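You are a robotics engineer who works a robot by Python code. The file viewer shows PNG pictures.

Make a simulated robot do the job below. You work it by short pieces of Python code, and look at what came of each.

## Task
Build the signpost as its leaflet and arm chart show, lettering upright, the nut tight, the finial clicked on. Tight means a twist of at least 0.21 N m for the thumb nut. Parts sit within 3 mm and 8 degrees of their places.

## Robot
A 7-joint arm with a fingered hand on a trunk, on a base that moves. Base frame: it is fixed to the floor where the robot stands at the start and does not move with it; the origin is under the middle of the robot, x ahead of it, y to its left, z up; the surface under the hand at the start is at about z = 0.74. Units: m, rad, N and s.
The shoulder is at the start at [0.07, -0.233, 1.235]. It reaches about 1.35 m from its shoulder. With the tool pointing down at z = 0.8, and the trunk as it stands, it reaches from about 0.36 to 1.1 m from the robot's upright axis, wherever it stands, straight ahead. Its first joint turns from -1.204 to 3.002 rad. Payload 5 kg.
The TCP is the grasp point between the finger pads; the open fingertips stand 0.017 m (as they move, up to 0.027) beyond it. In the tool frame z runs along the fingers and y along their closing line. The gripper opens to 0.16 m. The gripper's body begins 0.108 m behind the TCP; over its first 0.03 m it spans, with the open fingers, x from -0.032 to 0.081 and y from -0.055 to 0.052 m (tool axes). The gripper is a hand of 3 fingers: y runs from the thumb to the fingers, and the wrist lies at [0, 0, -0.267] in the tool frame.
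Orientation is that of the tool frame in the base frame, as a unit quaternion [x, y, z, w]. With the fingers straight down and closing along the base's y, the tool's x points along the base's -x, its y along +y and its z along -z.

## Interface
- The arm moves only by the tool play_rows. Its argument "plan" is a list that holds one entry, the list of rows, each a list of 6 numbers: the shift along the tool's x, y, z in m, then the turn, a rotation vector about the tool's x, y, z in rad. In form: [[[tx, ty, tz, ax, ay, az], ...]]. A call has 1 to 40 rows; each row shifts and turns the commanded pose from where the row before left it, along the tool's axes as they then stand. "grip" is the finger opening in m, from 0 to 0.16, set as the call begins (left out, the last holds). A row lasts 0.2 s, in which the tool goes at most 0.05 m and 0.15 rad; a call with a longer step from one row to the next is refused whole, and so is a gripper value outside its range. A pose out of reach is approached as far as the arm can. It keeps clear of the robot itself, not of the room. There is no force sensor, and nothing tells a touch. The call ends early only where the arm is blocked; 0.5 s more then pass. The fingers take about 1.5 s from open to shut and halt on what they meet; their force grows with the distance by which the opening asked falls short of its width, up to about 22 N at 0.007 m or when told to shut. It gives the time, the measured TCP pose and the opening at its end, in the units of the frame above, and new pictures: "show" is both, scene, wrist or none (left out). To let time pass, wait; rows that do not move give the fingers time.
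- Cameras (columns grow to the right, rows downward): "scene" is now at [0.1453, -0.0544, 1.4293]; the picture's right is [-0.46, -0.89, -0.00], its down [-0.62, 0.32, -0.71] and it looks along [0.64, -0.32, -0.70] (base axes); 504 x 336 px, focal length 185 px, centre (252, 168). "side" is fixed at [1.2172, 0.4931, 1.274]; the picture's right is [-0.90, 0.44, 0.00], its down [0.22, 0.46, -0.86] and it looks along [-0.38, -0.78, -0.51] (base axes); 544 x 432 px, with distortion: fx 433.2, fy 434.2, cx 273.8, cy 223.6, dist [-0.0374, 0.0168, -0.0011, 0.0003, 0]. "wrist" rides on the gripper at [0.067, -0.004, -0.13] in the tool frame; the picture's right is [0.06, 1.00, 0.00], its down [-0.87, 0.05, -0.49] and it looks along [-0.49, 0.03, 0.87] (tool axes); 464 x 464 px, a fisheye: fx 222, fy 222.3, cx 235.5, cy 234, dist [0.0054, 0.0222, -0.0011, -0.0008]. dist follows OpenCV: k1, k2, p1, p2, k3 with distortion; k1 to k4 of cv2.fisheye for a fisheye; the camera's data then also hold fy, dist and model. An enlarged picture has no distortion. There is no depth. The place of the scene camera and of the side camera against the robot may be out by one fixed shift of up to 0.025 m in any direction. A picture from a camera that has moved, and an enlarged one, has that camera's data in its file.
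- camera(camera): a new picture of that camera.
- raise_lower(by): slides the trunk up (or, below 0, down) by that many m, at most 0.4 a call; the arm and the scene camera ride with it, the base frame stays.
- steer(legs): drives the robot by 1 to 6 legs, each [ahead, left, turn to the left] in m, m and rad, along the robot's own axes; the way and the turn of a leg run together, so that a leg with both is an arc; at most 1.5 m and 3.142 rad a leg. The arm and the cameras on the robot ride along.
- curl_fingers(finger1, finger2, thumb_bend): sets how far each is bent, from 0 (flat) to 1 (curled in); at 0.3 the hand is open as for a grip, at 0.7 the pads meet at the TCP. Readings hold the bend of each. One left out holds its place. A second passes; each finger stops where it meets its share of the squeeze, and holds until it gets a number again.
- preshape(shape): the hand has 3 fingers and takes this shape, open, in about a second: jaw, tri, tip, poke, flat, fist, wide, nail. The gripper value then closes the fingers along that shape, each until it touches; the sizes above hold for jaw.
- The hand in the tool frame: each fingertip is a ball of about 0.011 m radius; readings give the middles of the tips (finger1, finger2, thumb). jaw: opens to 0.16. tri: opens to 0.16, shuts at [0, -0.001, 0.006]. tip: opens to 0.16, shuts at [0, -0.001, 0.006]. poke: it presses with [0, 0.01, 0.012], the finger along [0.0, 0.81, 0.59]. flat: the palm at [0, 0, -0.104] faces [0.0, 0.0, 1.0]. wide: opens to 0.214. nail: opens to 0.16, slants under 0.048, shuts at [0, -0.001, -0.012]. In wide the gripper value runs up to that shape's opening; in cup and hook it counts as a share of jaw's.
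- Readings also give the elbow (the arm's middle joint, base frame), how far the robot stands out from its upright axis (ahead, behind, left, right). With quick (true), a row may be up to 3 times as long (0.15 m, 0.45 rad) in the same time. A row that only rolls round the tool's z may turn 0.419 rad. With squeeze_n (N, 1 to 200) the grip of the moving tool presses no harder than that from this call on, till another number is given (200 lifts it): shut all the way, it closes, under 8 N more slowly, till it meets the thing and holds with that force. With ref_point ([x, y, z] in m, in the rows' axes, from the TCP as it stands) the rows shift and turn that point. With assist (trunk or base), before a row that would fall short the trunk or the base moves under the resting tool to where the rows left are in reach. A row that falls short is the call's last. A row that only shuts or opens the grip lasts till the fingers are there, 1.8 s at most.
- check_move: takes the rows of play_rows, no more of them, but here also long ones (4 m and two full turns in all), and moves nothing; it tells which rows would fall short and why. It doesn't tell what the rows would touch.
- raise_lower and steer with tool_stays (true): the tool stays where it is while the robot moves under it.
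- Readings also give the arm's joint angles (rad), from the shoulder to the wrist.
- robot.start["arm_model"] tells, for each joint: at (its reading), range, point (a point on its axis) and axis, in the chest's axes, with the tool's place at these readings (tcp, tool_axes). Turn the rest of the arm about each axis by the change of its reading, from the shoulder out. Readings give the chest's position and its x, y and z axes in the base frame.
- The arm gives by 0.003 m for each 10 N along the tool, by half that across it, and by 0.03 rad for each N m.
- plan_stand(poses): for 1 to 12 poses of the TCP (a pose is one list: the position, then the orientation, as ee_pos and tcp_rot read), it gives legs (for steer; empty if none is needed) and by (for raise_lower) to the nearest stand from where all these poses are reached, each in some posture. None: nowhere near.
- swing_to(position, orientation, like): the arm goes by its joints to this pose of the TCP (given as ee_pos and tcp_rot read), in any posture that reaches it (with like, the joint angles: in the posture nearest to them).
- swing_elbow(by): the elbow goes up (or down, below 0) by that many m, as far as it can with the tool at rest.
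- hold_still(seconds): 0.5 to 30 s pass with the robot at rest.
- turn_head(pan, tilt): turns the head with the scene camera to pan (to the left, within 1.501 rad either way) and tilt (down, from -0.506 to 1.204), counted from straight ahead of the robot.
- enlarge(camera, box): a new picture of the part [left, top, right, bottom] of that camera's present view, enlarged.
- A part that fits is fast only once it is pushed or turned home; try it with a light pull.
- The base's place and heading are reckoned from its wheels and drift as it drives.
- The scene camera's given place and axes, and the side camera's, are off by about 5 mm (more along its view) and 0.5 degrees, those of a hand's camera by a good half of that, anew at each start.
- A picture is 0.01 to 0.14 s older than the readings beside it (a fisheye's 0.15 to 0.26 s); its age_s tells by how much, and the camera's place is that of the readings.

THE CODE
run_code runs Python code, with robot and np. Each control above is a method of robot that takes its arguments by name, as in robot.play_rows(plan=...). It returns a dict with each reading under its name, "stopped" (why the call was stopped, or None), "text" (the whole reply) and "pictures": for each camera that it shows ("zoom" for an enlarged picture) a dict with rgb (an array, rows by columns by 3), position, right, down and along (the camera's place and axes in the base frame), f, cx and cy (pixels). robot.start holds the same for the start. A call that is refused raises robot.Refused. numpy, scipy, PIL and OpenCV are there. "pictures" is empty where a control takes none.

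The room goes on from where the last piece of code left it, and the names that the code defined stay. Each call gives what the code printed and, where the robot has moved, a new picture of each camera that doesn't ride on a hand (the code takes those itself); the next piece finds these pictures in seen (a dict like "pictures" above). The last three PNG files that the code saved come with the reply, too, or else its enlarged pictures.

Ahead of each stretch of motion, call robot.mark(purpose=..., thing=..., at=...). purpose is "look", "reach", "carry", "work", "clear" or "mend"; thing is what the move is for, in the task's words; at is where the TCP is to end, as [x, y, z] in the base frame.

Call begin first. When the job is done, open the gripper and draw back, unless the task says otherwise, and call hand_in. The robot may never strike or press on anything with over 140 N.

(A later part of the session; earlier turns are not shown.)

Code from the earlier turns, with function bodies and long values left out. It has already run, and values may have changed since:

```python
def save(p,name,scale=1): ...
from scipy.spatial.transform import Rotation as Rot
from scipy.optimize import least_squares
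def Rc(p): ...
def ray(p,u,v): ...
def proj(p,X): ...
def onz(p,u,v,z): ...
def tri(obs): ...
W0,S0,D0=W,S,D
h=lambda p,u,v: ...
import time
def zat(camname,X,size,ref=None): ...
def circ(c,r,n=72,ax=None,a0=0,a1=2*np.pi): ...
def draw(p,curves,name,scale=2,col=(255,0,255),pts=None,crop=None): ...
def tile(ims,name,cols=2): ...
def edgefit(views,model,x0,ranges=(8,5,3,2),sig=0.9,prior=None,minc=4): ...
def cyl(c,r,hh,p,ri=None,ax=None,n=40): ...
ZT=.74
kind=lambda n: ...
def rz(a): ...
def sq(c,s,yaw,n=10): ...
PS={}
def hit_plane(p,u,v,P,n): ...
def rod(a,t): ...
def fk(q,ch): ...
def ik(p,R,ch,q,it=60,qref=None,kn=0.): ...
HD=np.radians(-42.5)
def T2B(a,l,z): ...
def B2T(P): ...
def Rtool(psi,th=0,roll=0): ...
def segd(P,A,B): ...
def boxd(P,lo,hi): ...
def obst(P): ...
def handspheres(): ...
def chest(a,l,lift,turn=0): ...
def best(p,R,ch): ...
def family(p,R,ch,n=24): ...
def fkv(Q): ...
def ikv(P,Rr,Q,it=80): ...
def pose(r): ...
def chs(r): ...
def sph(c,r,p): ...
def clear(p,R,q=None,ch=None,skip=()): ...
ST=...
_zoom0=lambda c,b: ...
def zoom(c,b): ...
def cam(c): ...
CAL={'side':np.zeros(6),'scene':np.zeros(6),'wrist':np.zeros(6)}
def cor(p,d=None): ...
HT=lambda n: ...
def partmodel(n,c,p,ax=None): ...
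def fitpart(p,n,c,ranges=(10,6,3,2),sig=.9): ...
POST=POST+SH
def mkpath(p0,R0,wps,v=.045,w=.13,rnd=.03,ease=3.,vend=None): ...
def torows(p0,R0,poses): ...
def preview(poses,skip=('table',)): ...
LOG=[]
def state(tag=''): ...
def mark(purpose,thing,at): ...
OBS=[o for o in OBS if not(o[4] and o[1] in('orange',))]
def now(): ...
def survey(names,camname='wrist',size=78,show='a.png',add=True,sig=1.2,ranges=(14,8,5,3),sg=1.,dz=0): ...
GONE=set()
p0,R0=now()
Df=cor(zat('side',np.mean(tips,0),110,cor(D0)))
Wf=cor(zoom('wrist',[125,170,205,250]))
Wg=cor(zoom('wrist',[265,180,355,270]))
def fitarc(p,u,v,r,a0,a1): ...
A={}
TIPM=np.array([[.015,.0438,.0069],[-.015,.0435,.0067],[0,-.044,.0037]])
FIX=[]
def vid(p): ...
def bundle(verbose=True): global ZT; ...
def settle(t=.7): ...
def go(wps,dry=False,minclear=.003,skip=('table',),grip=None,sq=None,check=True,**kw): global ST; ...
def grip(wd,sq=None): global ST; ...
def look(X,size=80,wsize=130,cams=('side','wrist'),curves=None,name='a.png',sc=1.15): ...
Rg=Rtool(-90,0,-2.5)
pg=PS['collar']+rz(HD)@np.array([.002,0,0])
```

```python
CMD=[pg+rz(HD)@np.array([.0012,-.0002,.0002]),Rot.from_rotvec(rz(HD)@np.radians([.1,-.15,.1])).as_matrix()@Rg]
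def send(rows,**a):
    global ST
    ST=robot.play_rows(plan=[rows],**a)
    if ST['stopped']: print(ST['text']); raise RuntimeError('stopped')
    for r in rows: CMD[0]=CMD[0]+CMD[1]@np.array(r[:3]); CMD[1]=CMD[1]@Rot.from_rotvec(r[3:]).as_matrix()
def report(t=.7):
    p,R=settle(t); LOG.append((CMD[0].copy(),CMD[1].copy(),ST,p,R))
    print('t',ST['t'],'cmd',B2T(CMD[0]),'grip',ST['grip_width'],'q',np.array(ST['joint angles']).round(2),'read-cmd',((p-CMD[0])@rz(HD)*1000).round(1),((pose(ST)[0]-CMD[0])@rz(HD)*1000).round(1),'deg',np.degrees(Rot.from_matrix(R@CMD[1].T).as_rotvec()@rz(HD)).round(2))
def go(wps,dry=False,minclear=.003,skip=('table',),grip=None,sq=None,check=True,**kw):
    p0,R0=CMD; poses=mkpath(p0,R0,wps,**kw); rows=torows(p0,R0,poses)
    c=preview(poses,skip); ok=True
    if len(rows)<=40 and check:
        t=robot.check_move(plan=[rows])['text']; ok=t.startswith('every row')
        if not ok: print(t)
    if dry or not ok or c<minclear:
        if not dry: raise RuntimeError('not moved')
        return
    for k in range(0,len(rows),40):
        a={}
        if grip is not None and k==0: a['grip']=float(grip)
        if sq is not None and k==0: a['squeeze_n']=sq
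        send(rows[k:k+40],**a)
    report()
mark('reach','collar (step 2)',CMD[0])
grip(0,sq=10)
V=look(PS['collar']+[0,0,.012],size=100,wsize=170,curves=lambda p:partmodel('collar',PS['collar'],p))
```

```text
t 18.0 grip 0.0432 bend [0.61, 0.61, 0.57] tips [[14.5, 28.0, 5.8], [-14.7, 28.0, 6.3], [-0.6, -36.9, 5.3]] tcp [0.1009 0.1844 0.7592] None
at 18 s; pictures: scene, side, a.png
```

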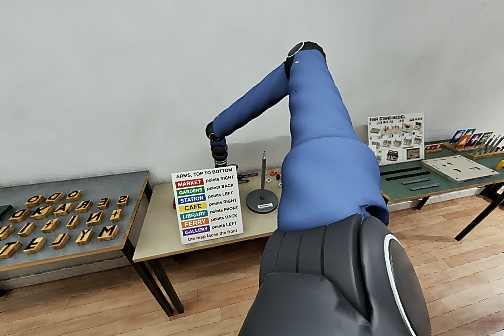

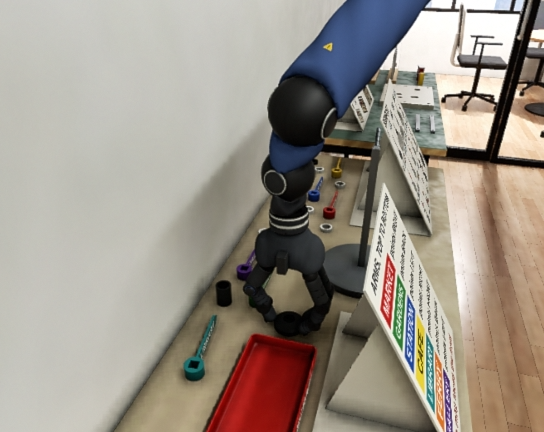

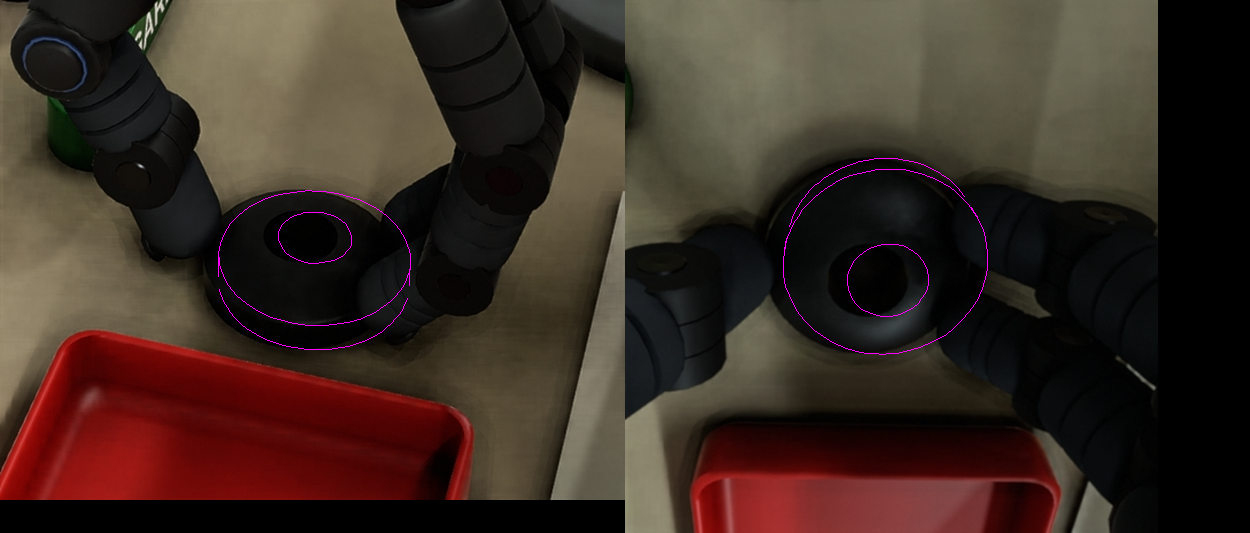

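```python
def bright(p,g=.55):
    q=dict(p); q['rgb']=(255*(np.array(p['rgb'],float)/255)**g).clip(0,255); return q
p1=cor(zat('side',PS['collar']+[0,0,.012],88,cor(D0))); p2=cor(zat('wrist',PS['collar']+[0,0,.008],120,cor(cam('wrist'))))
p0,R0=now(); tips=[p0+R0@np.array(t) for t in ST['fingertips']]
draw(bright(p1),[],'a.png',2); draw(bright(p2),[sph(t,.0107,p2) for t in tips],'b.png',2)
```

```text
at 18 s; pictures: a.png, b.png
```

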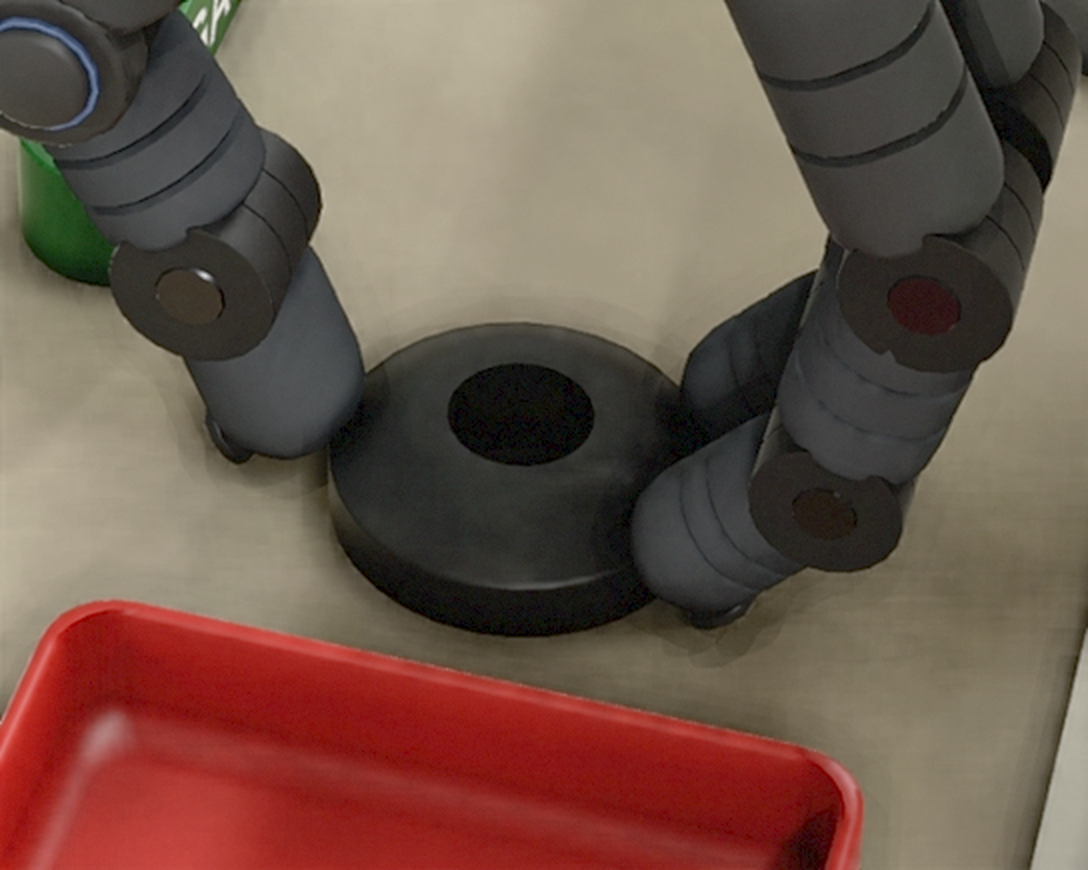

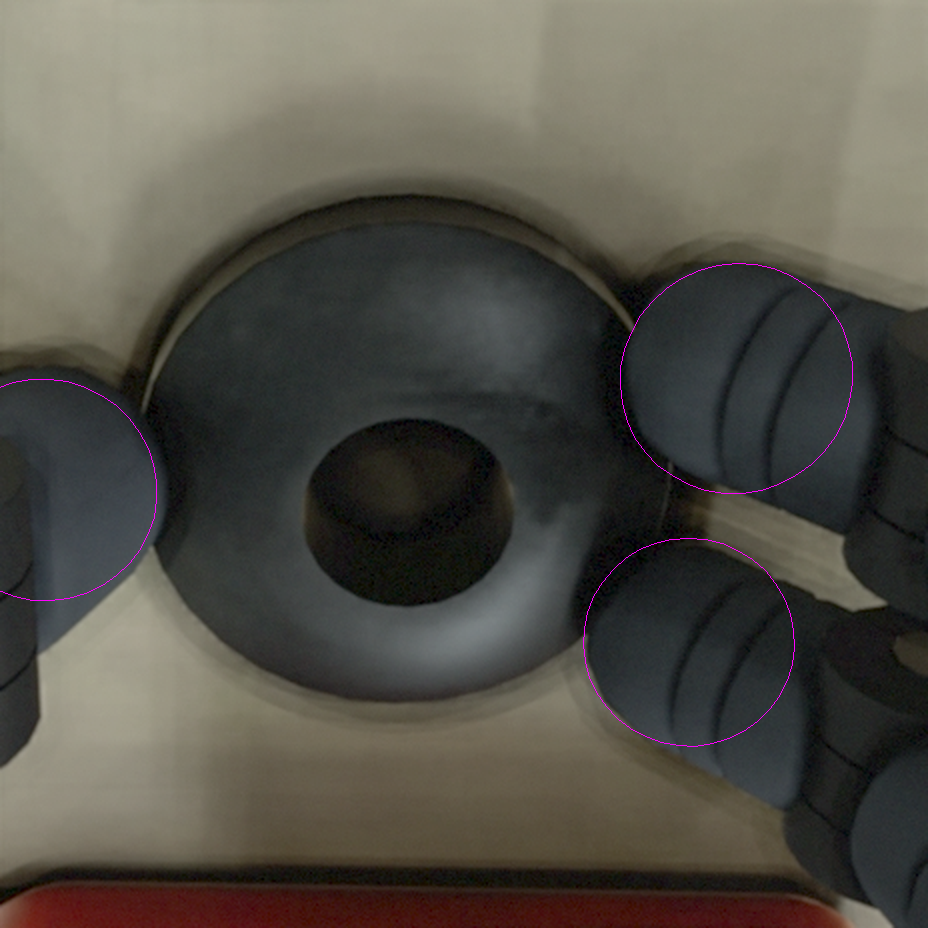

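```python
def axis(a,b): return Rot.from_rotvec(rz(HD)@np.array([a,b,0])).as_matrix()
c0=PS['collar']+rz(HD)@np.array([.004,0,0])
x,e,E=edgefit([bright(p1)],lambda x,p:partmodel('collar',[x[0],x[1],ZT],p),c0[:2],ranges=(8,4,2)); cs=np.r_[x,ZT]; print('side',B2T(cs),e)
x,e,E=edgefit([bright(p2)],lambda x,p:partmodel('collar',x,p),c0,ranges=(14,8,4,2)); cw=x; print('wrist',B2T(cw),e)
for t in tips: print('tip by readings rel. collar (wrist)',(t-cw)@rz(HD)*1000,np.linalg.norm((t-cw)[:2])*1000)
a1=fitarc(bright(p1),705/2,540/2,36,110,230); a2=fitarc(bright(p1),288/2,382/2,38,-10,115); print(a1,a2)
for k,a in ((1,a1),(2,a2)):
    X=hit_plane(p1,*a[0][:2],tips[k]-cw+cs,rz(HD)@np.array([0,1,0])); print('side',(X-cs)@rz(HD)*1000)
```

```text
side [0.1016 0.1854 0.7397] 0.42068320612094084
wrist [0.1025 0.1847 0.7395] 0.4477176920691465
tip by readings rel. collar (wrist) [-29.776  -14.8919  14.917 ] 33.2922936129152
tip by readings rel. collar (wrist) [-29.8993  14.3099  14.5544] 33.14722719061753
tip by readings rel. collar (wrist) [35.0444  0.4501 13.1251] 35.04731330465356
(array([353.5281, 267.7505,  39.1584]), 0.32006902128734427) (array([139.6182, 187.3493,  41.7747]), 0.5258677948246961)
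side [-30.4016  14.3099  14.7579]
side [35.1188  0.4501 14.293 ]
at 18 s; pictures: none, as the robot has not moved
```

```python
def inhand(n,c0,R0=None,free_tilt=True,size=130,br=.55,ranges=(10,5,3,2),show=None):
    """pose of a held round part from the wrist camera; returns centre (bottom) and axes in the reading's tool frame"""
    p0,Rt=now(); w=cor(cam('wrist')); p=bright(cor(zat('wrist',p0+Rt@c0,size,w)),br); A0=np.eye(3) if R0 is None else Rt@R0
    f=lambda x:(p0+Rt@x[:3],Rot.from_rotvec(Rt@np.array([x[3],x[4],0])).as_matrix()@A0)
    m=lambda x,p:partmodel(n,f(x)[0],p,f(x)[1])
    x,e,E=edgefit([p],m,np.r_[c0,0,0],ranges=ranges,prior=lambda x:x[3:]/(.1 if free_tilt else .002))
    if show: draw(p,m(x,p),show,1.3)
    c,Aw=f(x); print('inhand',(x[:3]*1000).round(2),'axis lean a,l deg',np.degrees(Aw[:,2]@rz(HD))[:2].round(1),'e',round(e,2)); return x[:3],Rt.T@Aw
p0,Rt=now(); ct=Rt.T@(cw-p0); ct,At=inhand('collar',ct)
mark('carry','collar (step 2)',T2B(0,0,.955))
go([(CMD[0]+[0,0,.015],CMD[1])],v=.008,ease=2)
ct,At=inhand('collar',ct); print(ST['fingertips']); time.sleep(1.5); ct,At=inhand('collar',ct,show='b.png')
V=look(PS['collar']+[0,0,.02],size=100,wsize=170)
```

```text
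inhand [-0.07 -2.29 19.3 ] axis lean a,l deg [0.1 0.4] e 0.37
rows 4 clear (0.048, 'chart', array([0.101, 0.184, 0.761])) margin 0.42 end q [-0.7   2.01  0.08  1.72 -0.88  0.27 -0.29] e 0.0
t 19.3 cmd [0.1006 0.1844 0.7732] grip 0.0394 q [-0.69  2.01  0.07  1.73 -0.88  0.27 -0.29] read-cmd [-1.4  0.8 -0.6] [-0.   0.3 -0.9] deg [0.29 0.34 0.11]
inhand [-0.53 -0.41 21.25] axis lean a,l deg [ 0.1 -1.1] e 0.79
[[0.0146, 0.0262, 0.0062], [-0.0155, 0.027, 0.0059], [0.0005, -0.0344, 0.0038]]
inhand [-0.34 -0.39 21.02] axis lean a,l deg [-5.   0.8] e 0.44
at 19 s; pictures: scene, side, b.png, a.png
```

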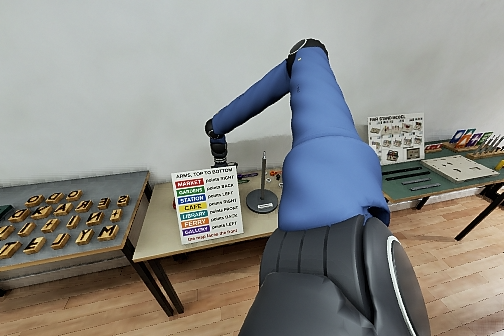

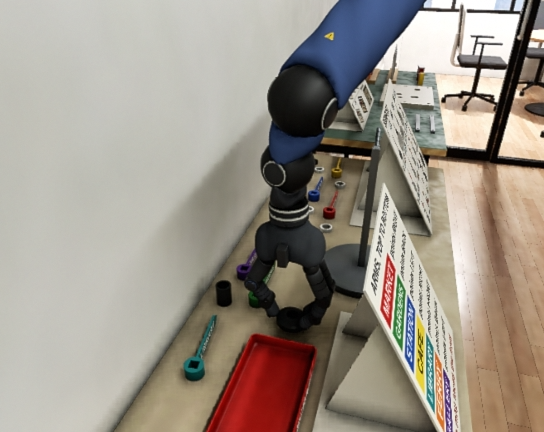

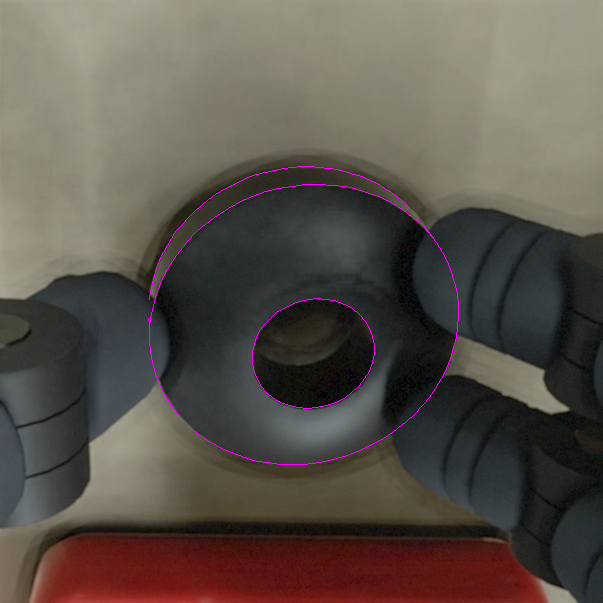

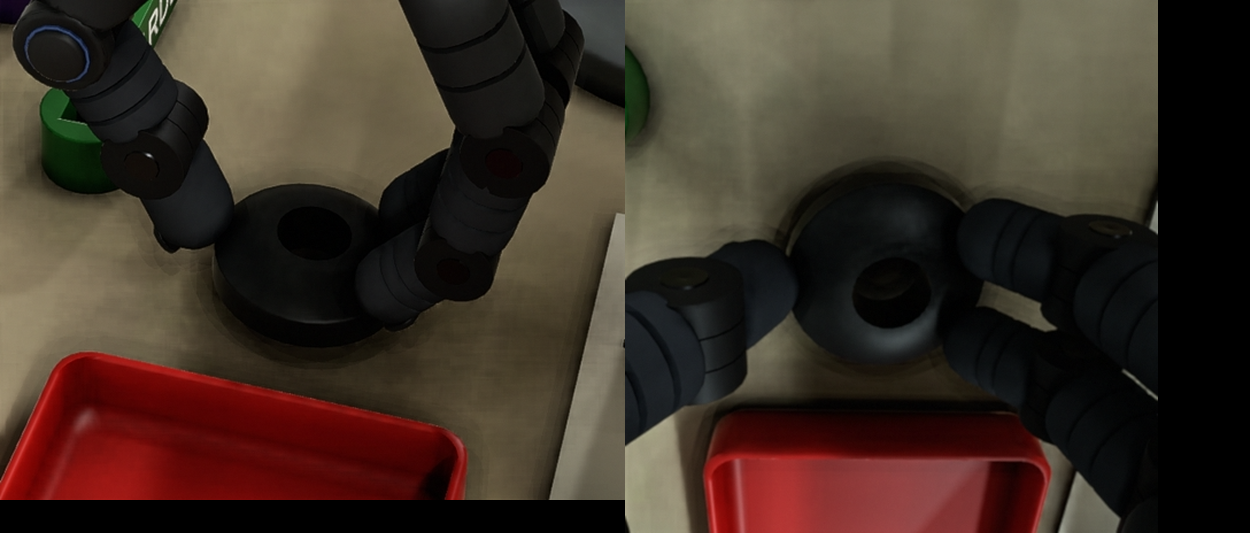

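```python
mark('mend','collar (step 2)',CMD[0]-[0,0,.013])
go([(CMD[0]-[0,0,.013],CMD[1])],v=.008,ease=2)
grip(.064)
c=B2T(CMD[0])
go([(T2B(c[0],c[1],.79),Rtool(-90)),(T2B(.125,c[1]-.005,.84),Rtool(-90))])
ST=robot.preshape(shape='nail'); print(ST['grip_width'],ST['fingertips'])
o=survey(['collar'],size=100,add=False,ranges=(24,14,8,4))
```

```text
rows 4 clear (0.048, 'chart', array([0.101, 0.184, 0.761])) margin 0.43 end q [-0.72  2.01  0.08  1.72 -0.86  0.26 -0.29] e 0.0
t 20.3 cmd [0.1006 0.1844 0.7602] grip 0.0394 q [-0.72  2.01  0.08  1.72 -0.86  0.27 -0.29] read-cmd [-0.4  1.8  1.4] [-0.8 -0.1  3.2] deg [0.39 0.45 0.22]
t 21.4 grip 0.0658 bend [0.54, 0.54, 0.53] tips [[15.1, 42.5, 6.7], [-14.9, 43.7, 6.4], [0.7, -45.7, 3.6]] tcp [0.0986 0.1848 0.7596] None
rows 5 clear (0.048, 'chart', array([0.101, 0.184, 0.769])) margin 0.46 end q [-0.54  2.02  0.02  1.73 -0.95  0.3  -0.32] e 0.0
t 22.7 cmd [0.125  0.1794 0.84  ] grip 0.0651 q [-0.53  2.02  0.01  1.73 -0.95  0.3  -0.32] read-cmd [-1.1 -0.7 -1. ] [-1.2 -1.9 -3. ] deg [0.52 0.26 0.13]
0.1597 [[0.0147, 0.0898, 0.0073], [-0.0144, 0.0904, 0.0065], [0.0001, -0.0899, 0.0065]]
   collar [0.9351 1.5154] 0.49
at 24 s; pictures: scene, side, a.png
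```

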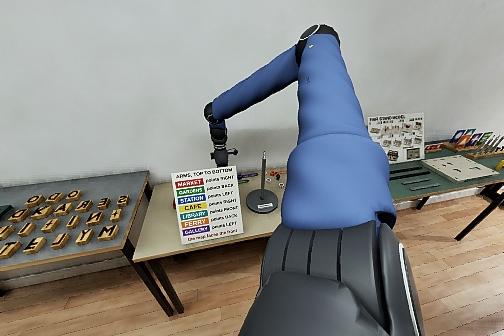

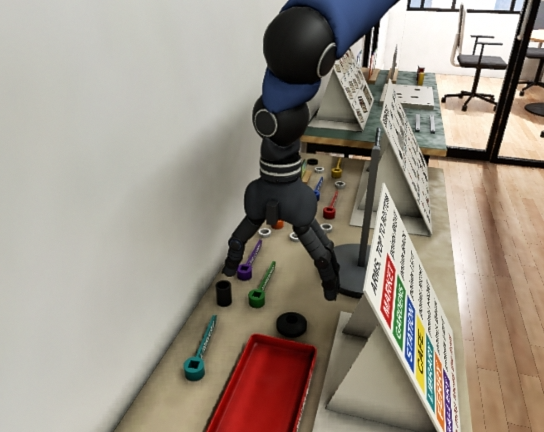

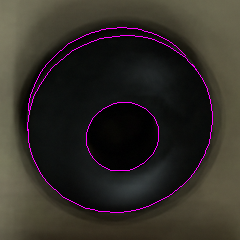

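```python
p=cor(zat('side',PS['collar'],90,cor(D0))); cs,e=fitpart(p,'collar',PS['collar']); print(B2T(cs),e,B2T(o['collar']))
PS['collar']=cs; GONE.add('collar'); c=B2T(cs)
mark('reach','collar (step 2)',T2B(c[0]+.002,c[1],.745))
go([(T2B(c[0]+.002,c[1],.785),Rtool(-90))],grip=.058,v=.02); print(ST['fingertips'],ST['bend'])
p0,R0=now(); tips=[p0+R0@np.array(t) for t in ST['fingertips']]
p1=bright(cor(zat('side',np.mean(tips,0)+[0,0,.01],125,cor(D0)))); draw(p1,[sph(t,.0107,p1) for t in tips],'a.png',2)
p2=bright(cor(zat('wrist',np.mean(tips,0),200,cor(cam('wrist'))))); draw(p2,[sph(t,.0107,p2) for t in tips],'b.png',1.6)
```

```text
[0.0966 0.1862 0.7397] 0.34248774255520287 [0.0983 0.1862 0.7397]
rows 7 clear (0.045, 'chart', array([0.099, 0.186, 0.785])) margin 0.51 end q [-0.64  2.    0.05  1.77 -0.89  0.22 -0.27] e 0.0
t 25.5 cmd [0.0986 0.1862 0.785 ] grip 0.062 q [-0.64  2.    0.05  1.77 -0.89  0.22 -0.27] read-cmd [-0.3  0.9 -2. ] [-1.9  0.6 -1.1] deg [0.4  0.19 0.29]
[[0.0147, 0.0389, -0.0033], [-0.0141, 0.0388, -0.0044], [0.0002, -0.0454, 0.0005]] [0.57, 0.58, 0.47]
at 26 s; pictures: scene, side, a.png, b.png
```

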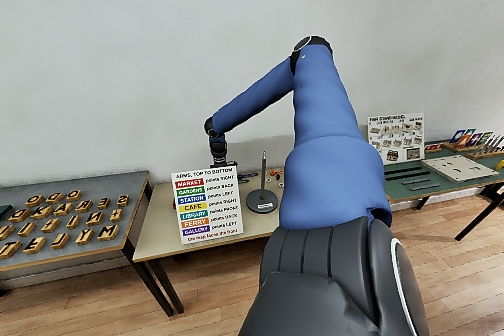

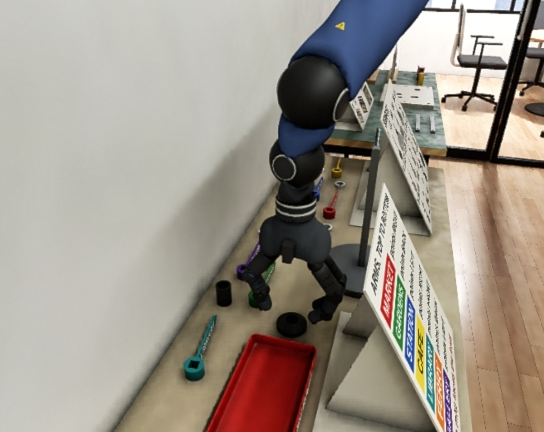

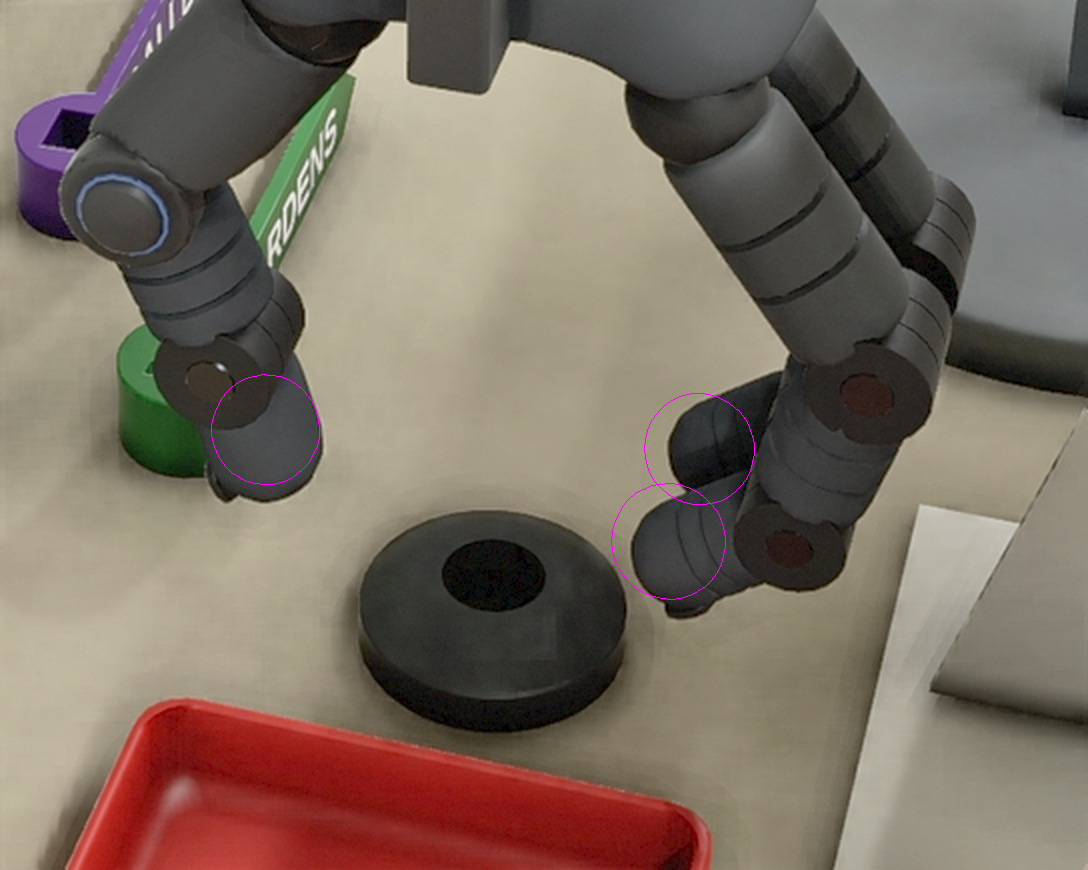

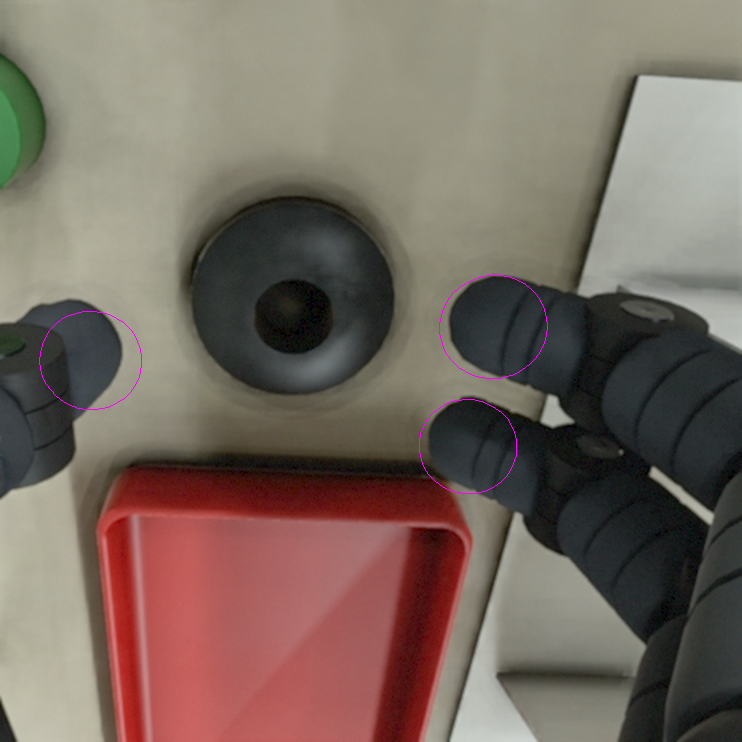

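```python
p0,R0=now()
p1=bright(cor(zat('side',np.mean(tips,0)+[0,0,.005],100,cor(D0)))); 
p2=bright(cor(zat('wrist',np.mean(tips,0),200,cor(cam('wrist'))))); print(p1['age_s'],p2['age_s'])
def fitballs(views,T0,r=(.0107,.0107,.0115)):
    out=[]
    for i,t in enumerate(T0):
        inw=R0[:,1]*(-1 if i<2 else 1)*.8+R0[:,2]*.6
        def m(x,p):
            d=x[:3]-p['position']; d/=np.linalg.norm(d); e=inw-d*(inw@d); e/=np.linalg.norm(e)
            return [circ(x[:3],r[i],30,np.array([e,np.cross(d,e),d]).T,-1.1,.9) if False else circ(x[:3],r[i],30,np.array([e,np.cross(d,e),d]).T,-1.0,1.0)]
        x,e,E=edgefit(views,m,t,ranges=(14,8,4,2)); out.append(x); print(i,(R0.T@(x-p0)*1000).round(1),round(e,2))
    return out
tf=fitballs([p1,p2],tips)
draw(p1,[sph(t,.0107,p1) for t in tf],'a.png',2); draw(p2,[sph(t,.0107,p2) for t in tf],'b.png',1.6)
```

```text
0.09 0.202
0 [16.3 40.2 -5.5] 0.59
1 [-13.7  42.5  -2.4] 0.38
2 [ -4.9 -44.   -0.8] 0.21
at 26 s; pictures: a.png, b.png
```

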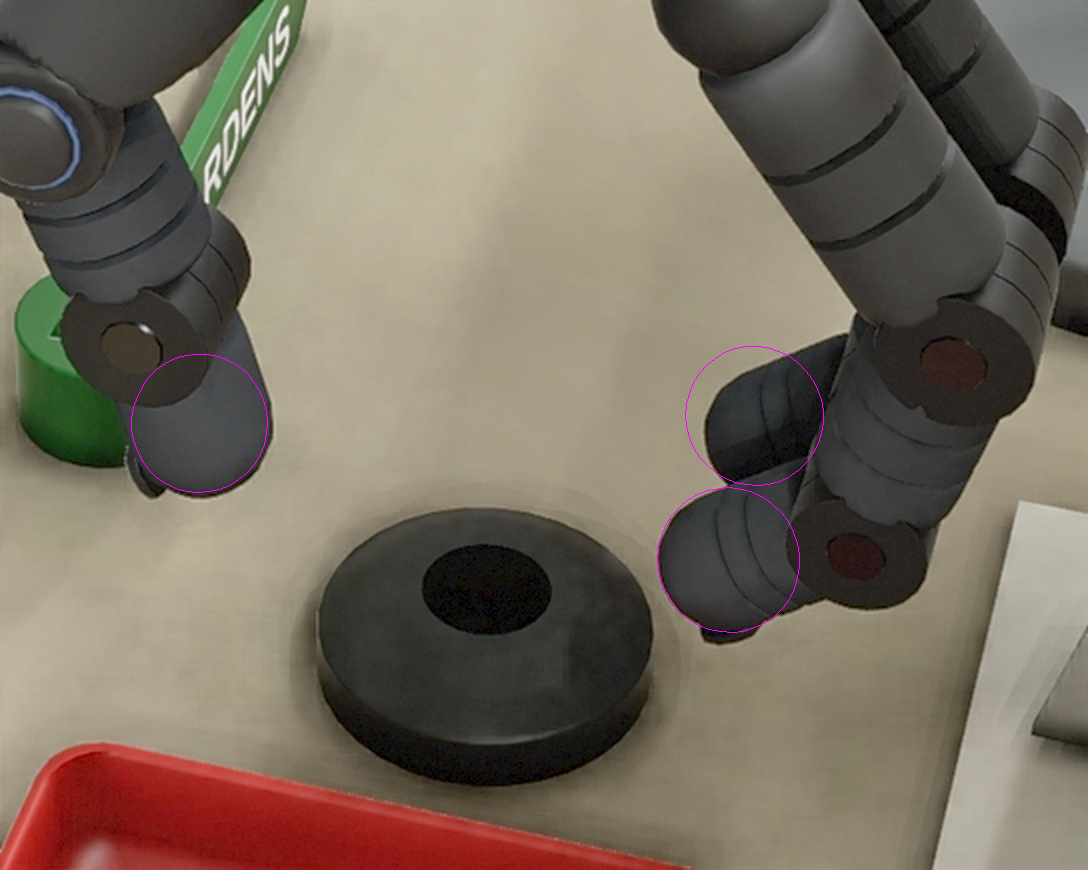

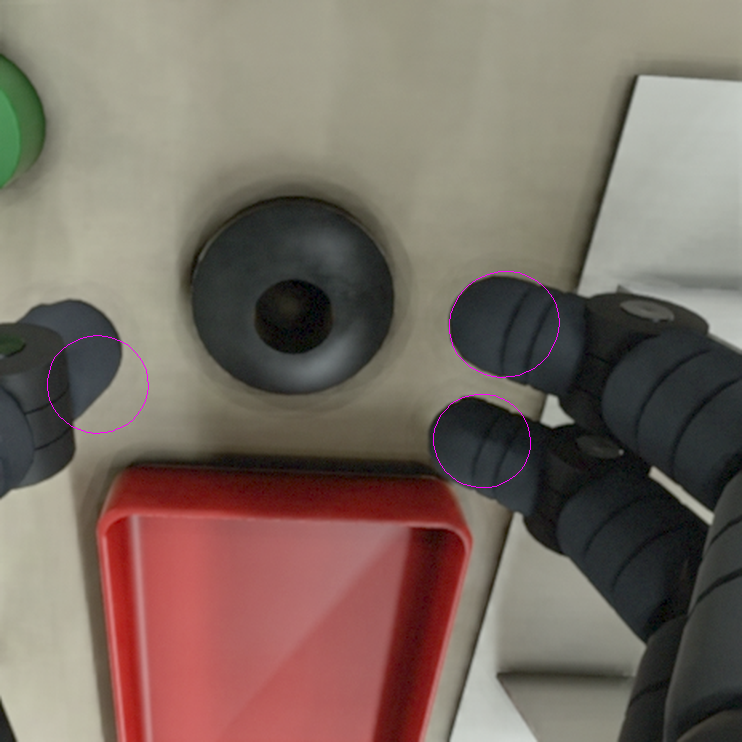

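```python
go([(T2B(c[0]+.002,c[1],.772),Rtool(-90))],grip=.048,v=.008,ease=2); print(ST['fingertips'],ST['bend'])
def tipview(size=100):
    global p0,R0
    p0,R0=now(); tips=[p0+R0@np.array(t) for t in ST['fingertips']]
    p1=bright(cor(zat('side',np.mean(tips,0)+[0,0,.005],size,cor(D0)))); p2=bright(cor(zat('wrist',np.mean(tips,0),size*1.8,cor(cam('wrist')))))
    draw(p1,[sph(t,.0107,p1) for t in tips],'a.png',1.7); draw(p2,[sph(t,.0107,p2) for t in tips],'b.png',1.5); return p1,p2
p1,p2=tipview()
```

```text
rows 4 clear (0.043, 'chart', array([0.099, 0.186, 0.773])) margin 0.48 end q [-0.67  2.    0.06  1.76 -0.87  0.21 -0.27] e 0.0
t 26.7 cmd [0.0986 0.1862 0.772 ] grip 0.0486 q [-0.68  2.    0.06  1.76 -0.87  0.21 -0.27] read-cmd [-2.   1.2 -0.2] [-1.   0.5 -0.7] deg [0.41 0.22 0.14]
[[0.0156, 0.0347, -0.0117], [-0.0148, 0.0339, -0.0122], [-0.0003, -0.036, -0.0116]] [0.62, 0.62, 0.5]
at 27 s; pictures: scene, side, a.png, b.png
```

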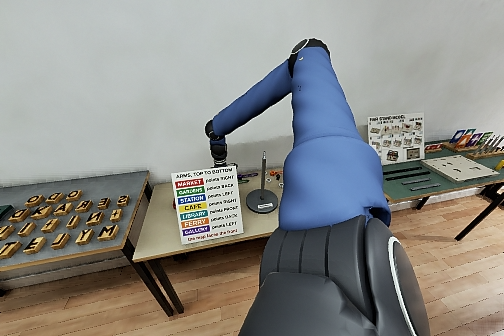

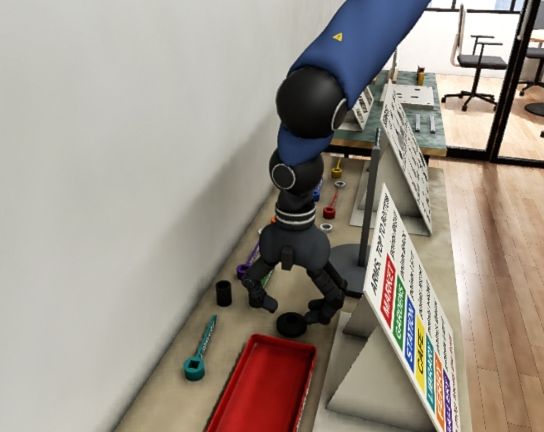

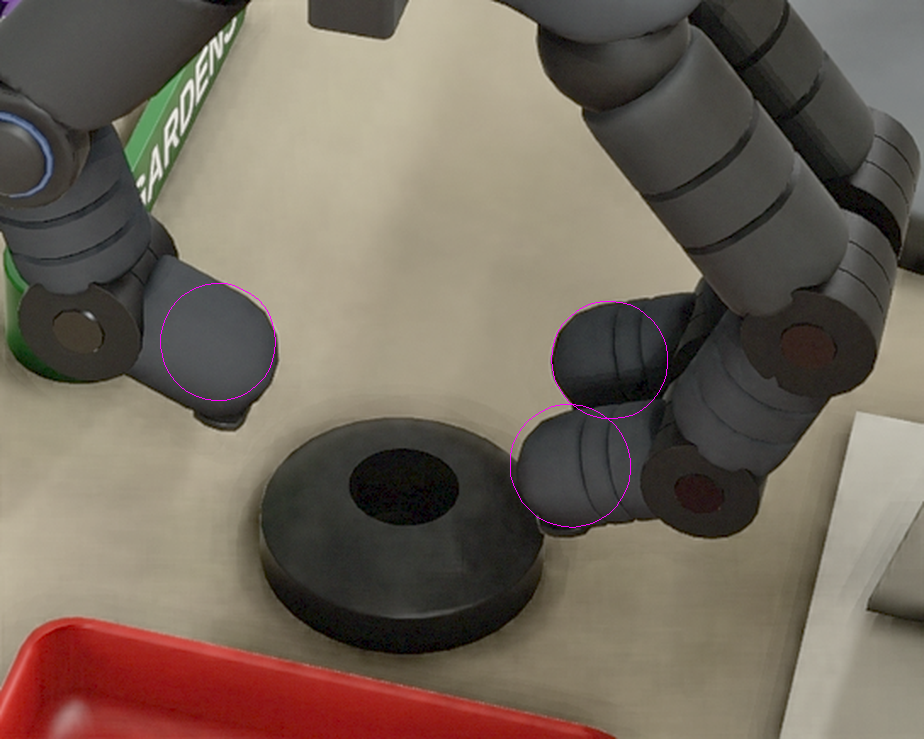

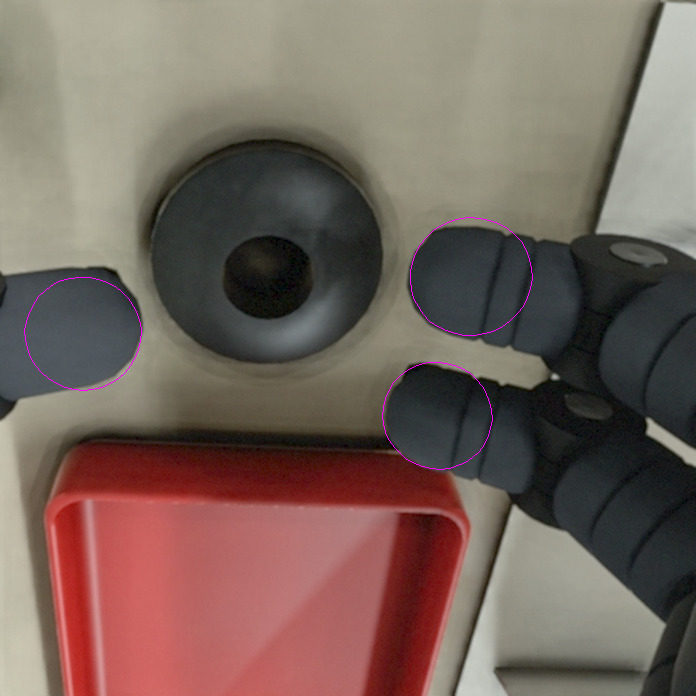

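```python
p0,Rt=now(); ct,At=inhand('collar',Rt.T@(PS['collar']-p0),free_tilt=False)
want=np.array([0,.0012,-.0008])
d=CMD[1]@(ct-want); print('move',d@rz(HD)*1000)
tgt=CMD[0]+d
go([(tgt+[0,0,.014],CMD[1]),(tgt,CMD[1])],v=.008,ease=2,rnd=.004)
ct,At=inhand('collar',want); print(ST['fingertips'])
p1,p2=tipview()
```

```text
inhand [ 1.2  -1.05 31.22] axis lean a,l deg [-0.   0.3] e 0.34
move [  2.251   -1.2021 -32.0227]
rows 7 clear (0.04, 'chart', array([0.101, 0.185, 0.74 ])) margin 0.39 end q [-0.76  2.    0.09  1.74 -0.82  0.2  -0.26] e 0.0
t 28.6 cmd [0.1008 0.185  0.74  ] grip 0.0486 q [-0.76  2.    0.09  1.74 -0.82  0.2  -0.27] read-cmd [-2.4  1.2 -0.8] [-1.1 -0.9 -0.2] deg [0.34 0.2  0.25]
inhand [-0.69  1.72 -0.21] axis lean a,l deg [-0.1  0.5] e 0.39
[[0.0156, 0.0347, -0.0117], [-0.0144, 0.0348, -0.0124], [0.0, -0.0369, -0.014]]
at 29 s; pictures: scene, side, a.png, b.png
```

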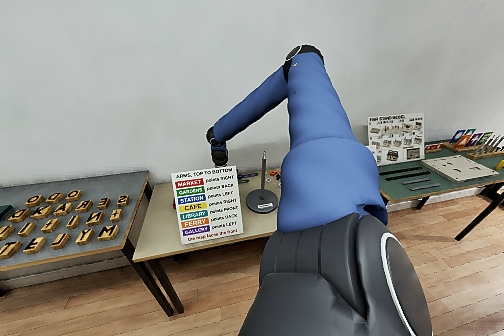

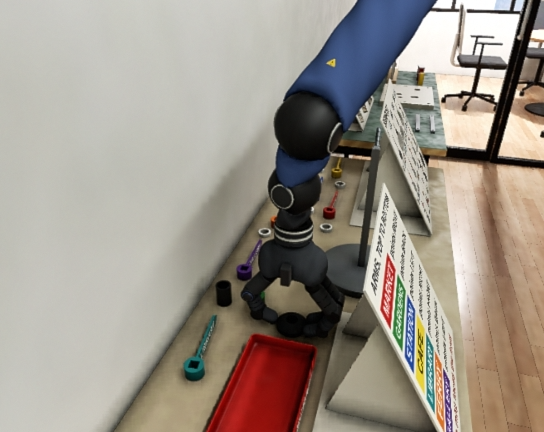

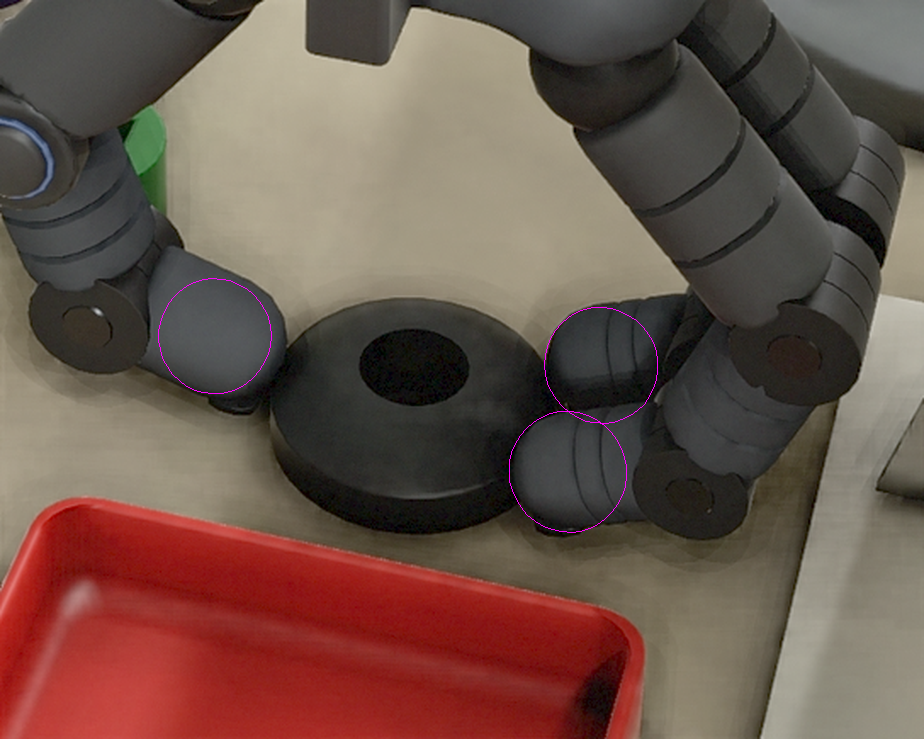

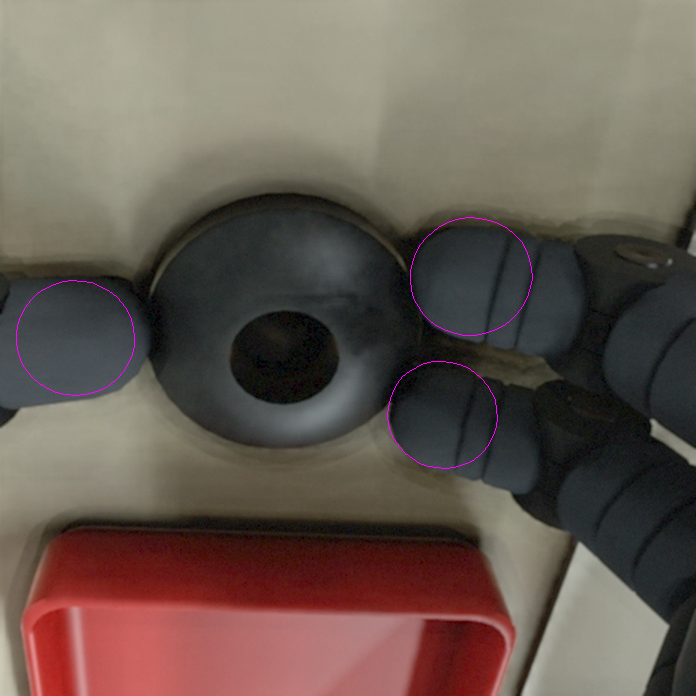

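```python
grip(0,sq=6)
ct,At=inhand('collar',ct)
mark('carry','collar (step 2)',T2B(0,0,.955))
go([(CMD[0]+[0,0,.02],CMD[1])],v=.008,ease=2); print(ST['fingertips'])
ct,At=inhand('collar',ct,ranges=(20,12,6,3,2),show='c.png')
p1,p2=tipview()
```

```text
t 29.3 grip 0.0466 bend [0.63, 0.63, 0.47] tips [[14.7, 31.7, -11.6], [-15.3, 32.9, -11.9], [0.1, -34.8, -13.1]] tcp [0.0987 0.1865 0.7391] None
inhand [-0.43  0.25  0.  ] axis lean a,l deg [0.  0.5] e 0.45
rows 5 clear (0.041, 'chart', array([0.101, 0.185, 0.742])) margin 0.4 end q [-0.71  2.    0.07  1.75 -0.85  0.21 -0.27] e 0.0
t 30.8 cmd [0.1008 0.185  0.76  ] grip 0.0423 q [-0.7   2.    0.07  1.75 -0.86  0.21 -0.27] read-cmd [-1.4 -0.9 -0.7] [-0.8 -0.9 -0.6] deg [0.28 0.26 0.15]
[[0.0147, 0.0317, -0.0116], [-0.015, 0.0323, -0.0125], [-0.0001, -0.0338, -0.013]]
inhand [-0.55  1.39 -0.06] axis lean a,l deg [-0.2 -0.1] e 0.44
at 31 s; pictures: scene, side, c.png, a.png, b.png
```

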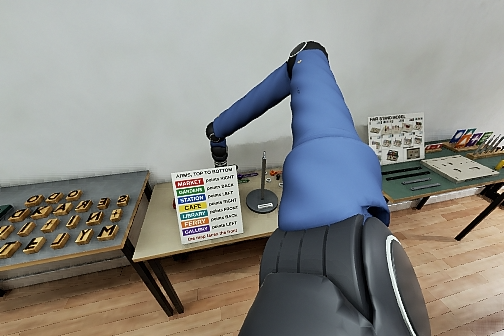

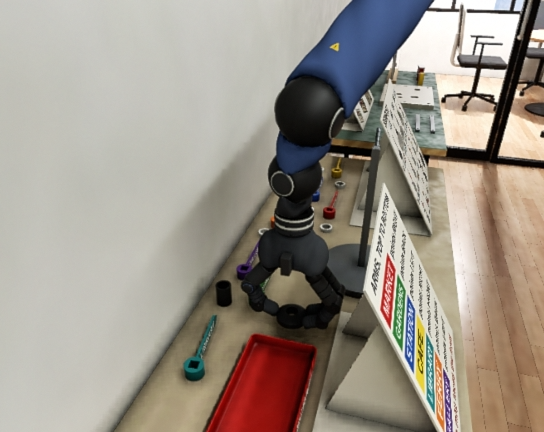

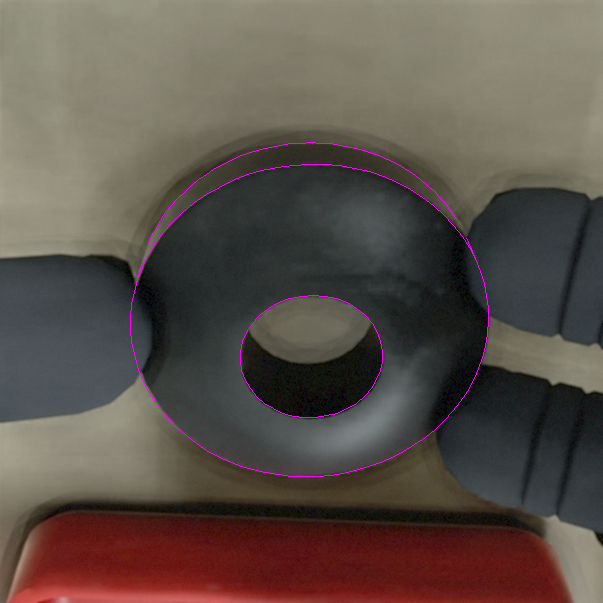

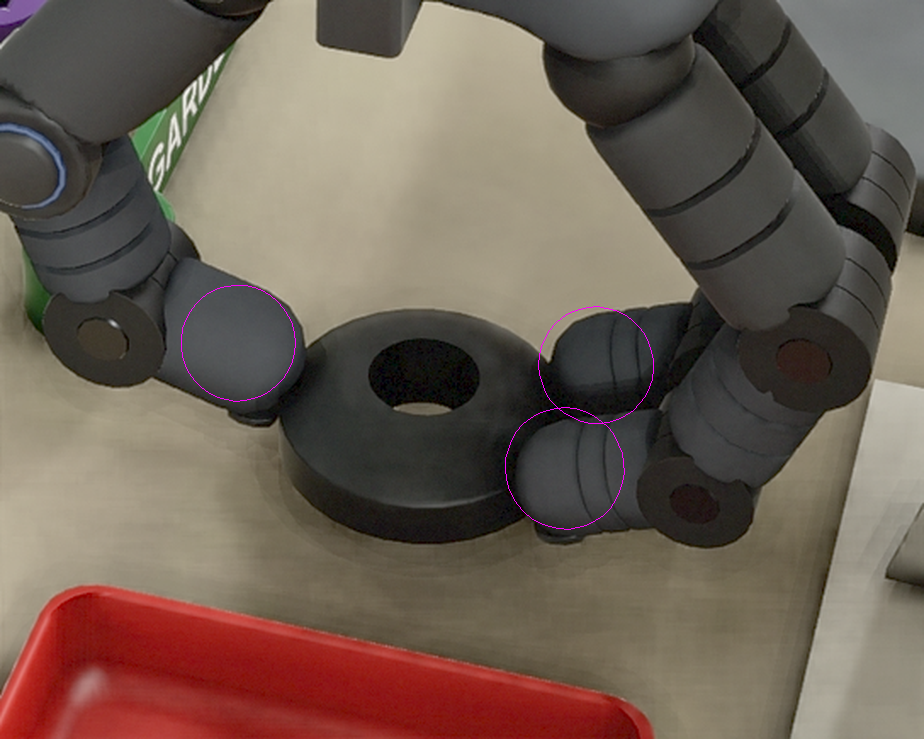

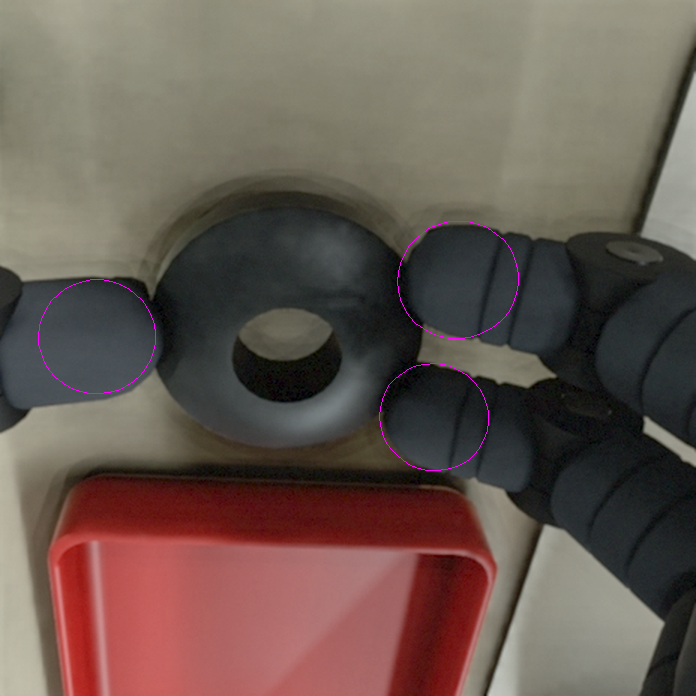

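```python
PM=dict(s=.0135,z1=1.007,z2=1.012,s2=.009,z3=1.042,rs=.0038,yaw=HD)
def postmodel(c,p,M=None,zlo=.80,zhi=None,top=True,ax=None):
    M=M or PM; R=rz(M['yaw']); c=np.r_[c[:2],0]; d=R.T@(p['position']-c); out=[]
    cs=[(1,1),(-1,1),(-1,-1),(1,-1)]; vis=lambda i,j:(i*d[0]>M['s']/2) or (j*d[1]>M['s']/2)
    C=lambda i,j,s,z:c+R@np.array([i*s/2,j*s/2,0])+[0,0,z]
    zh=M['z1']-.002 if zhi is None else zhi
    for i,j in VIS[p['cam']]: out.append(np.linspace(C(i,j,M['s'],zlo),C(i,j,M['s'],zh),40))
    if top:
        for (i,j),(k,l) in VISE[p['cam']]: out.append(np.linspace(C(i,j,M['s'],M['z1']),C(k,l,M['s'],M['z1']),12)[1:-1])
        a=np.arctan2(*(p['position']-c)[[1,0]])
        for s in (-1,1):
            e=np.array([np.cos(a+s*np.pi/2),np.sin(a+s*np.pi/2),0])*M['rs']; out.append(np.linspace(c+e+[0,0,M['z2']+.004],c+e+[0,0,M['z3']-.003],16))
        out.append(circ(c+[0,0,M['z3']],M['rs']*.82,14,None,a+np.pi-1.1,a+np.pi+1.1))
    return out
VIS={'side':[(1,1),(-1,-1)],'scene':[(1,1),(-1,-1)]}; VISE={'side':[((1,1),(-1,1))],'scene':[((-1,1),(-1,-1))]}
D=cor(cam('side')); S=cor(cam('scene')); print(B2T(D['position']),B2T(S['position']))
Pd=cor(zat('side',T2B(0,0,.99),90,D)); Pd2=cor(zat('side',T2B(0,0,.84),120,D)); Psn=cor(zat('scene',T2B(0,0,.92),110,S))
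draw(bright(Pd,.7),postmodel(POST,Pd),'a.png',2); draw(bright(Psn,.7),postmodel(POST,Psn),'b.png',2.4)
```

```text
[-0.0309  0.7313  1.2774] [-0.6722  0.2042  1.4461]
at 31 s; pictures: a.png, b.png
```

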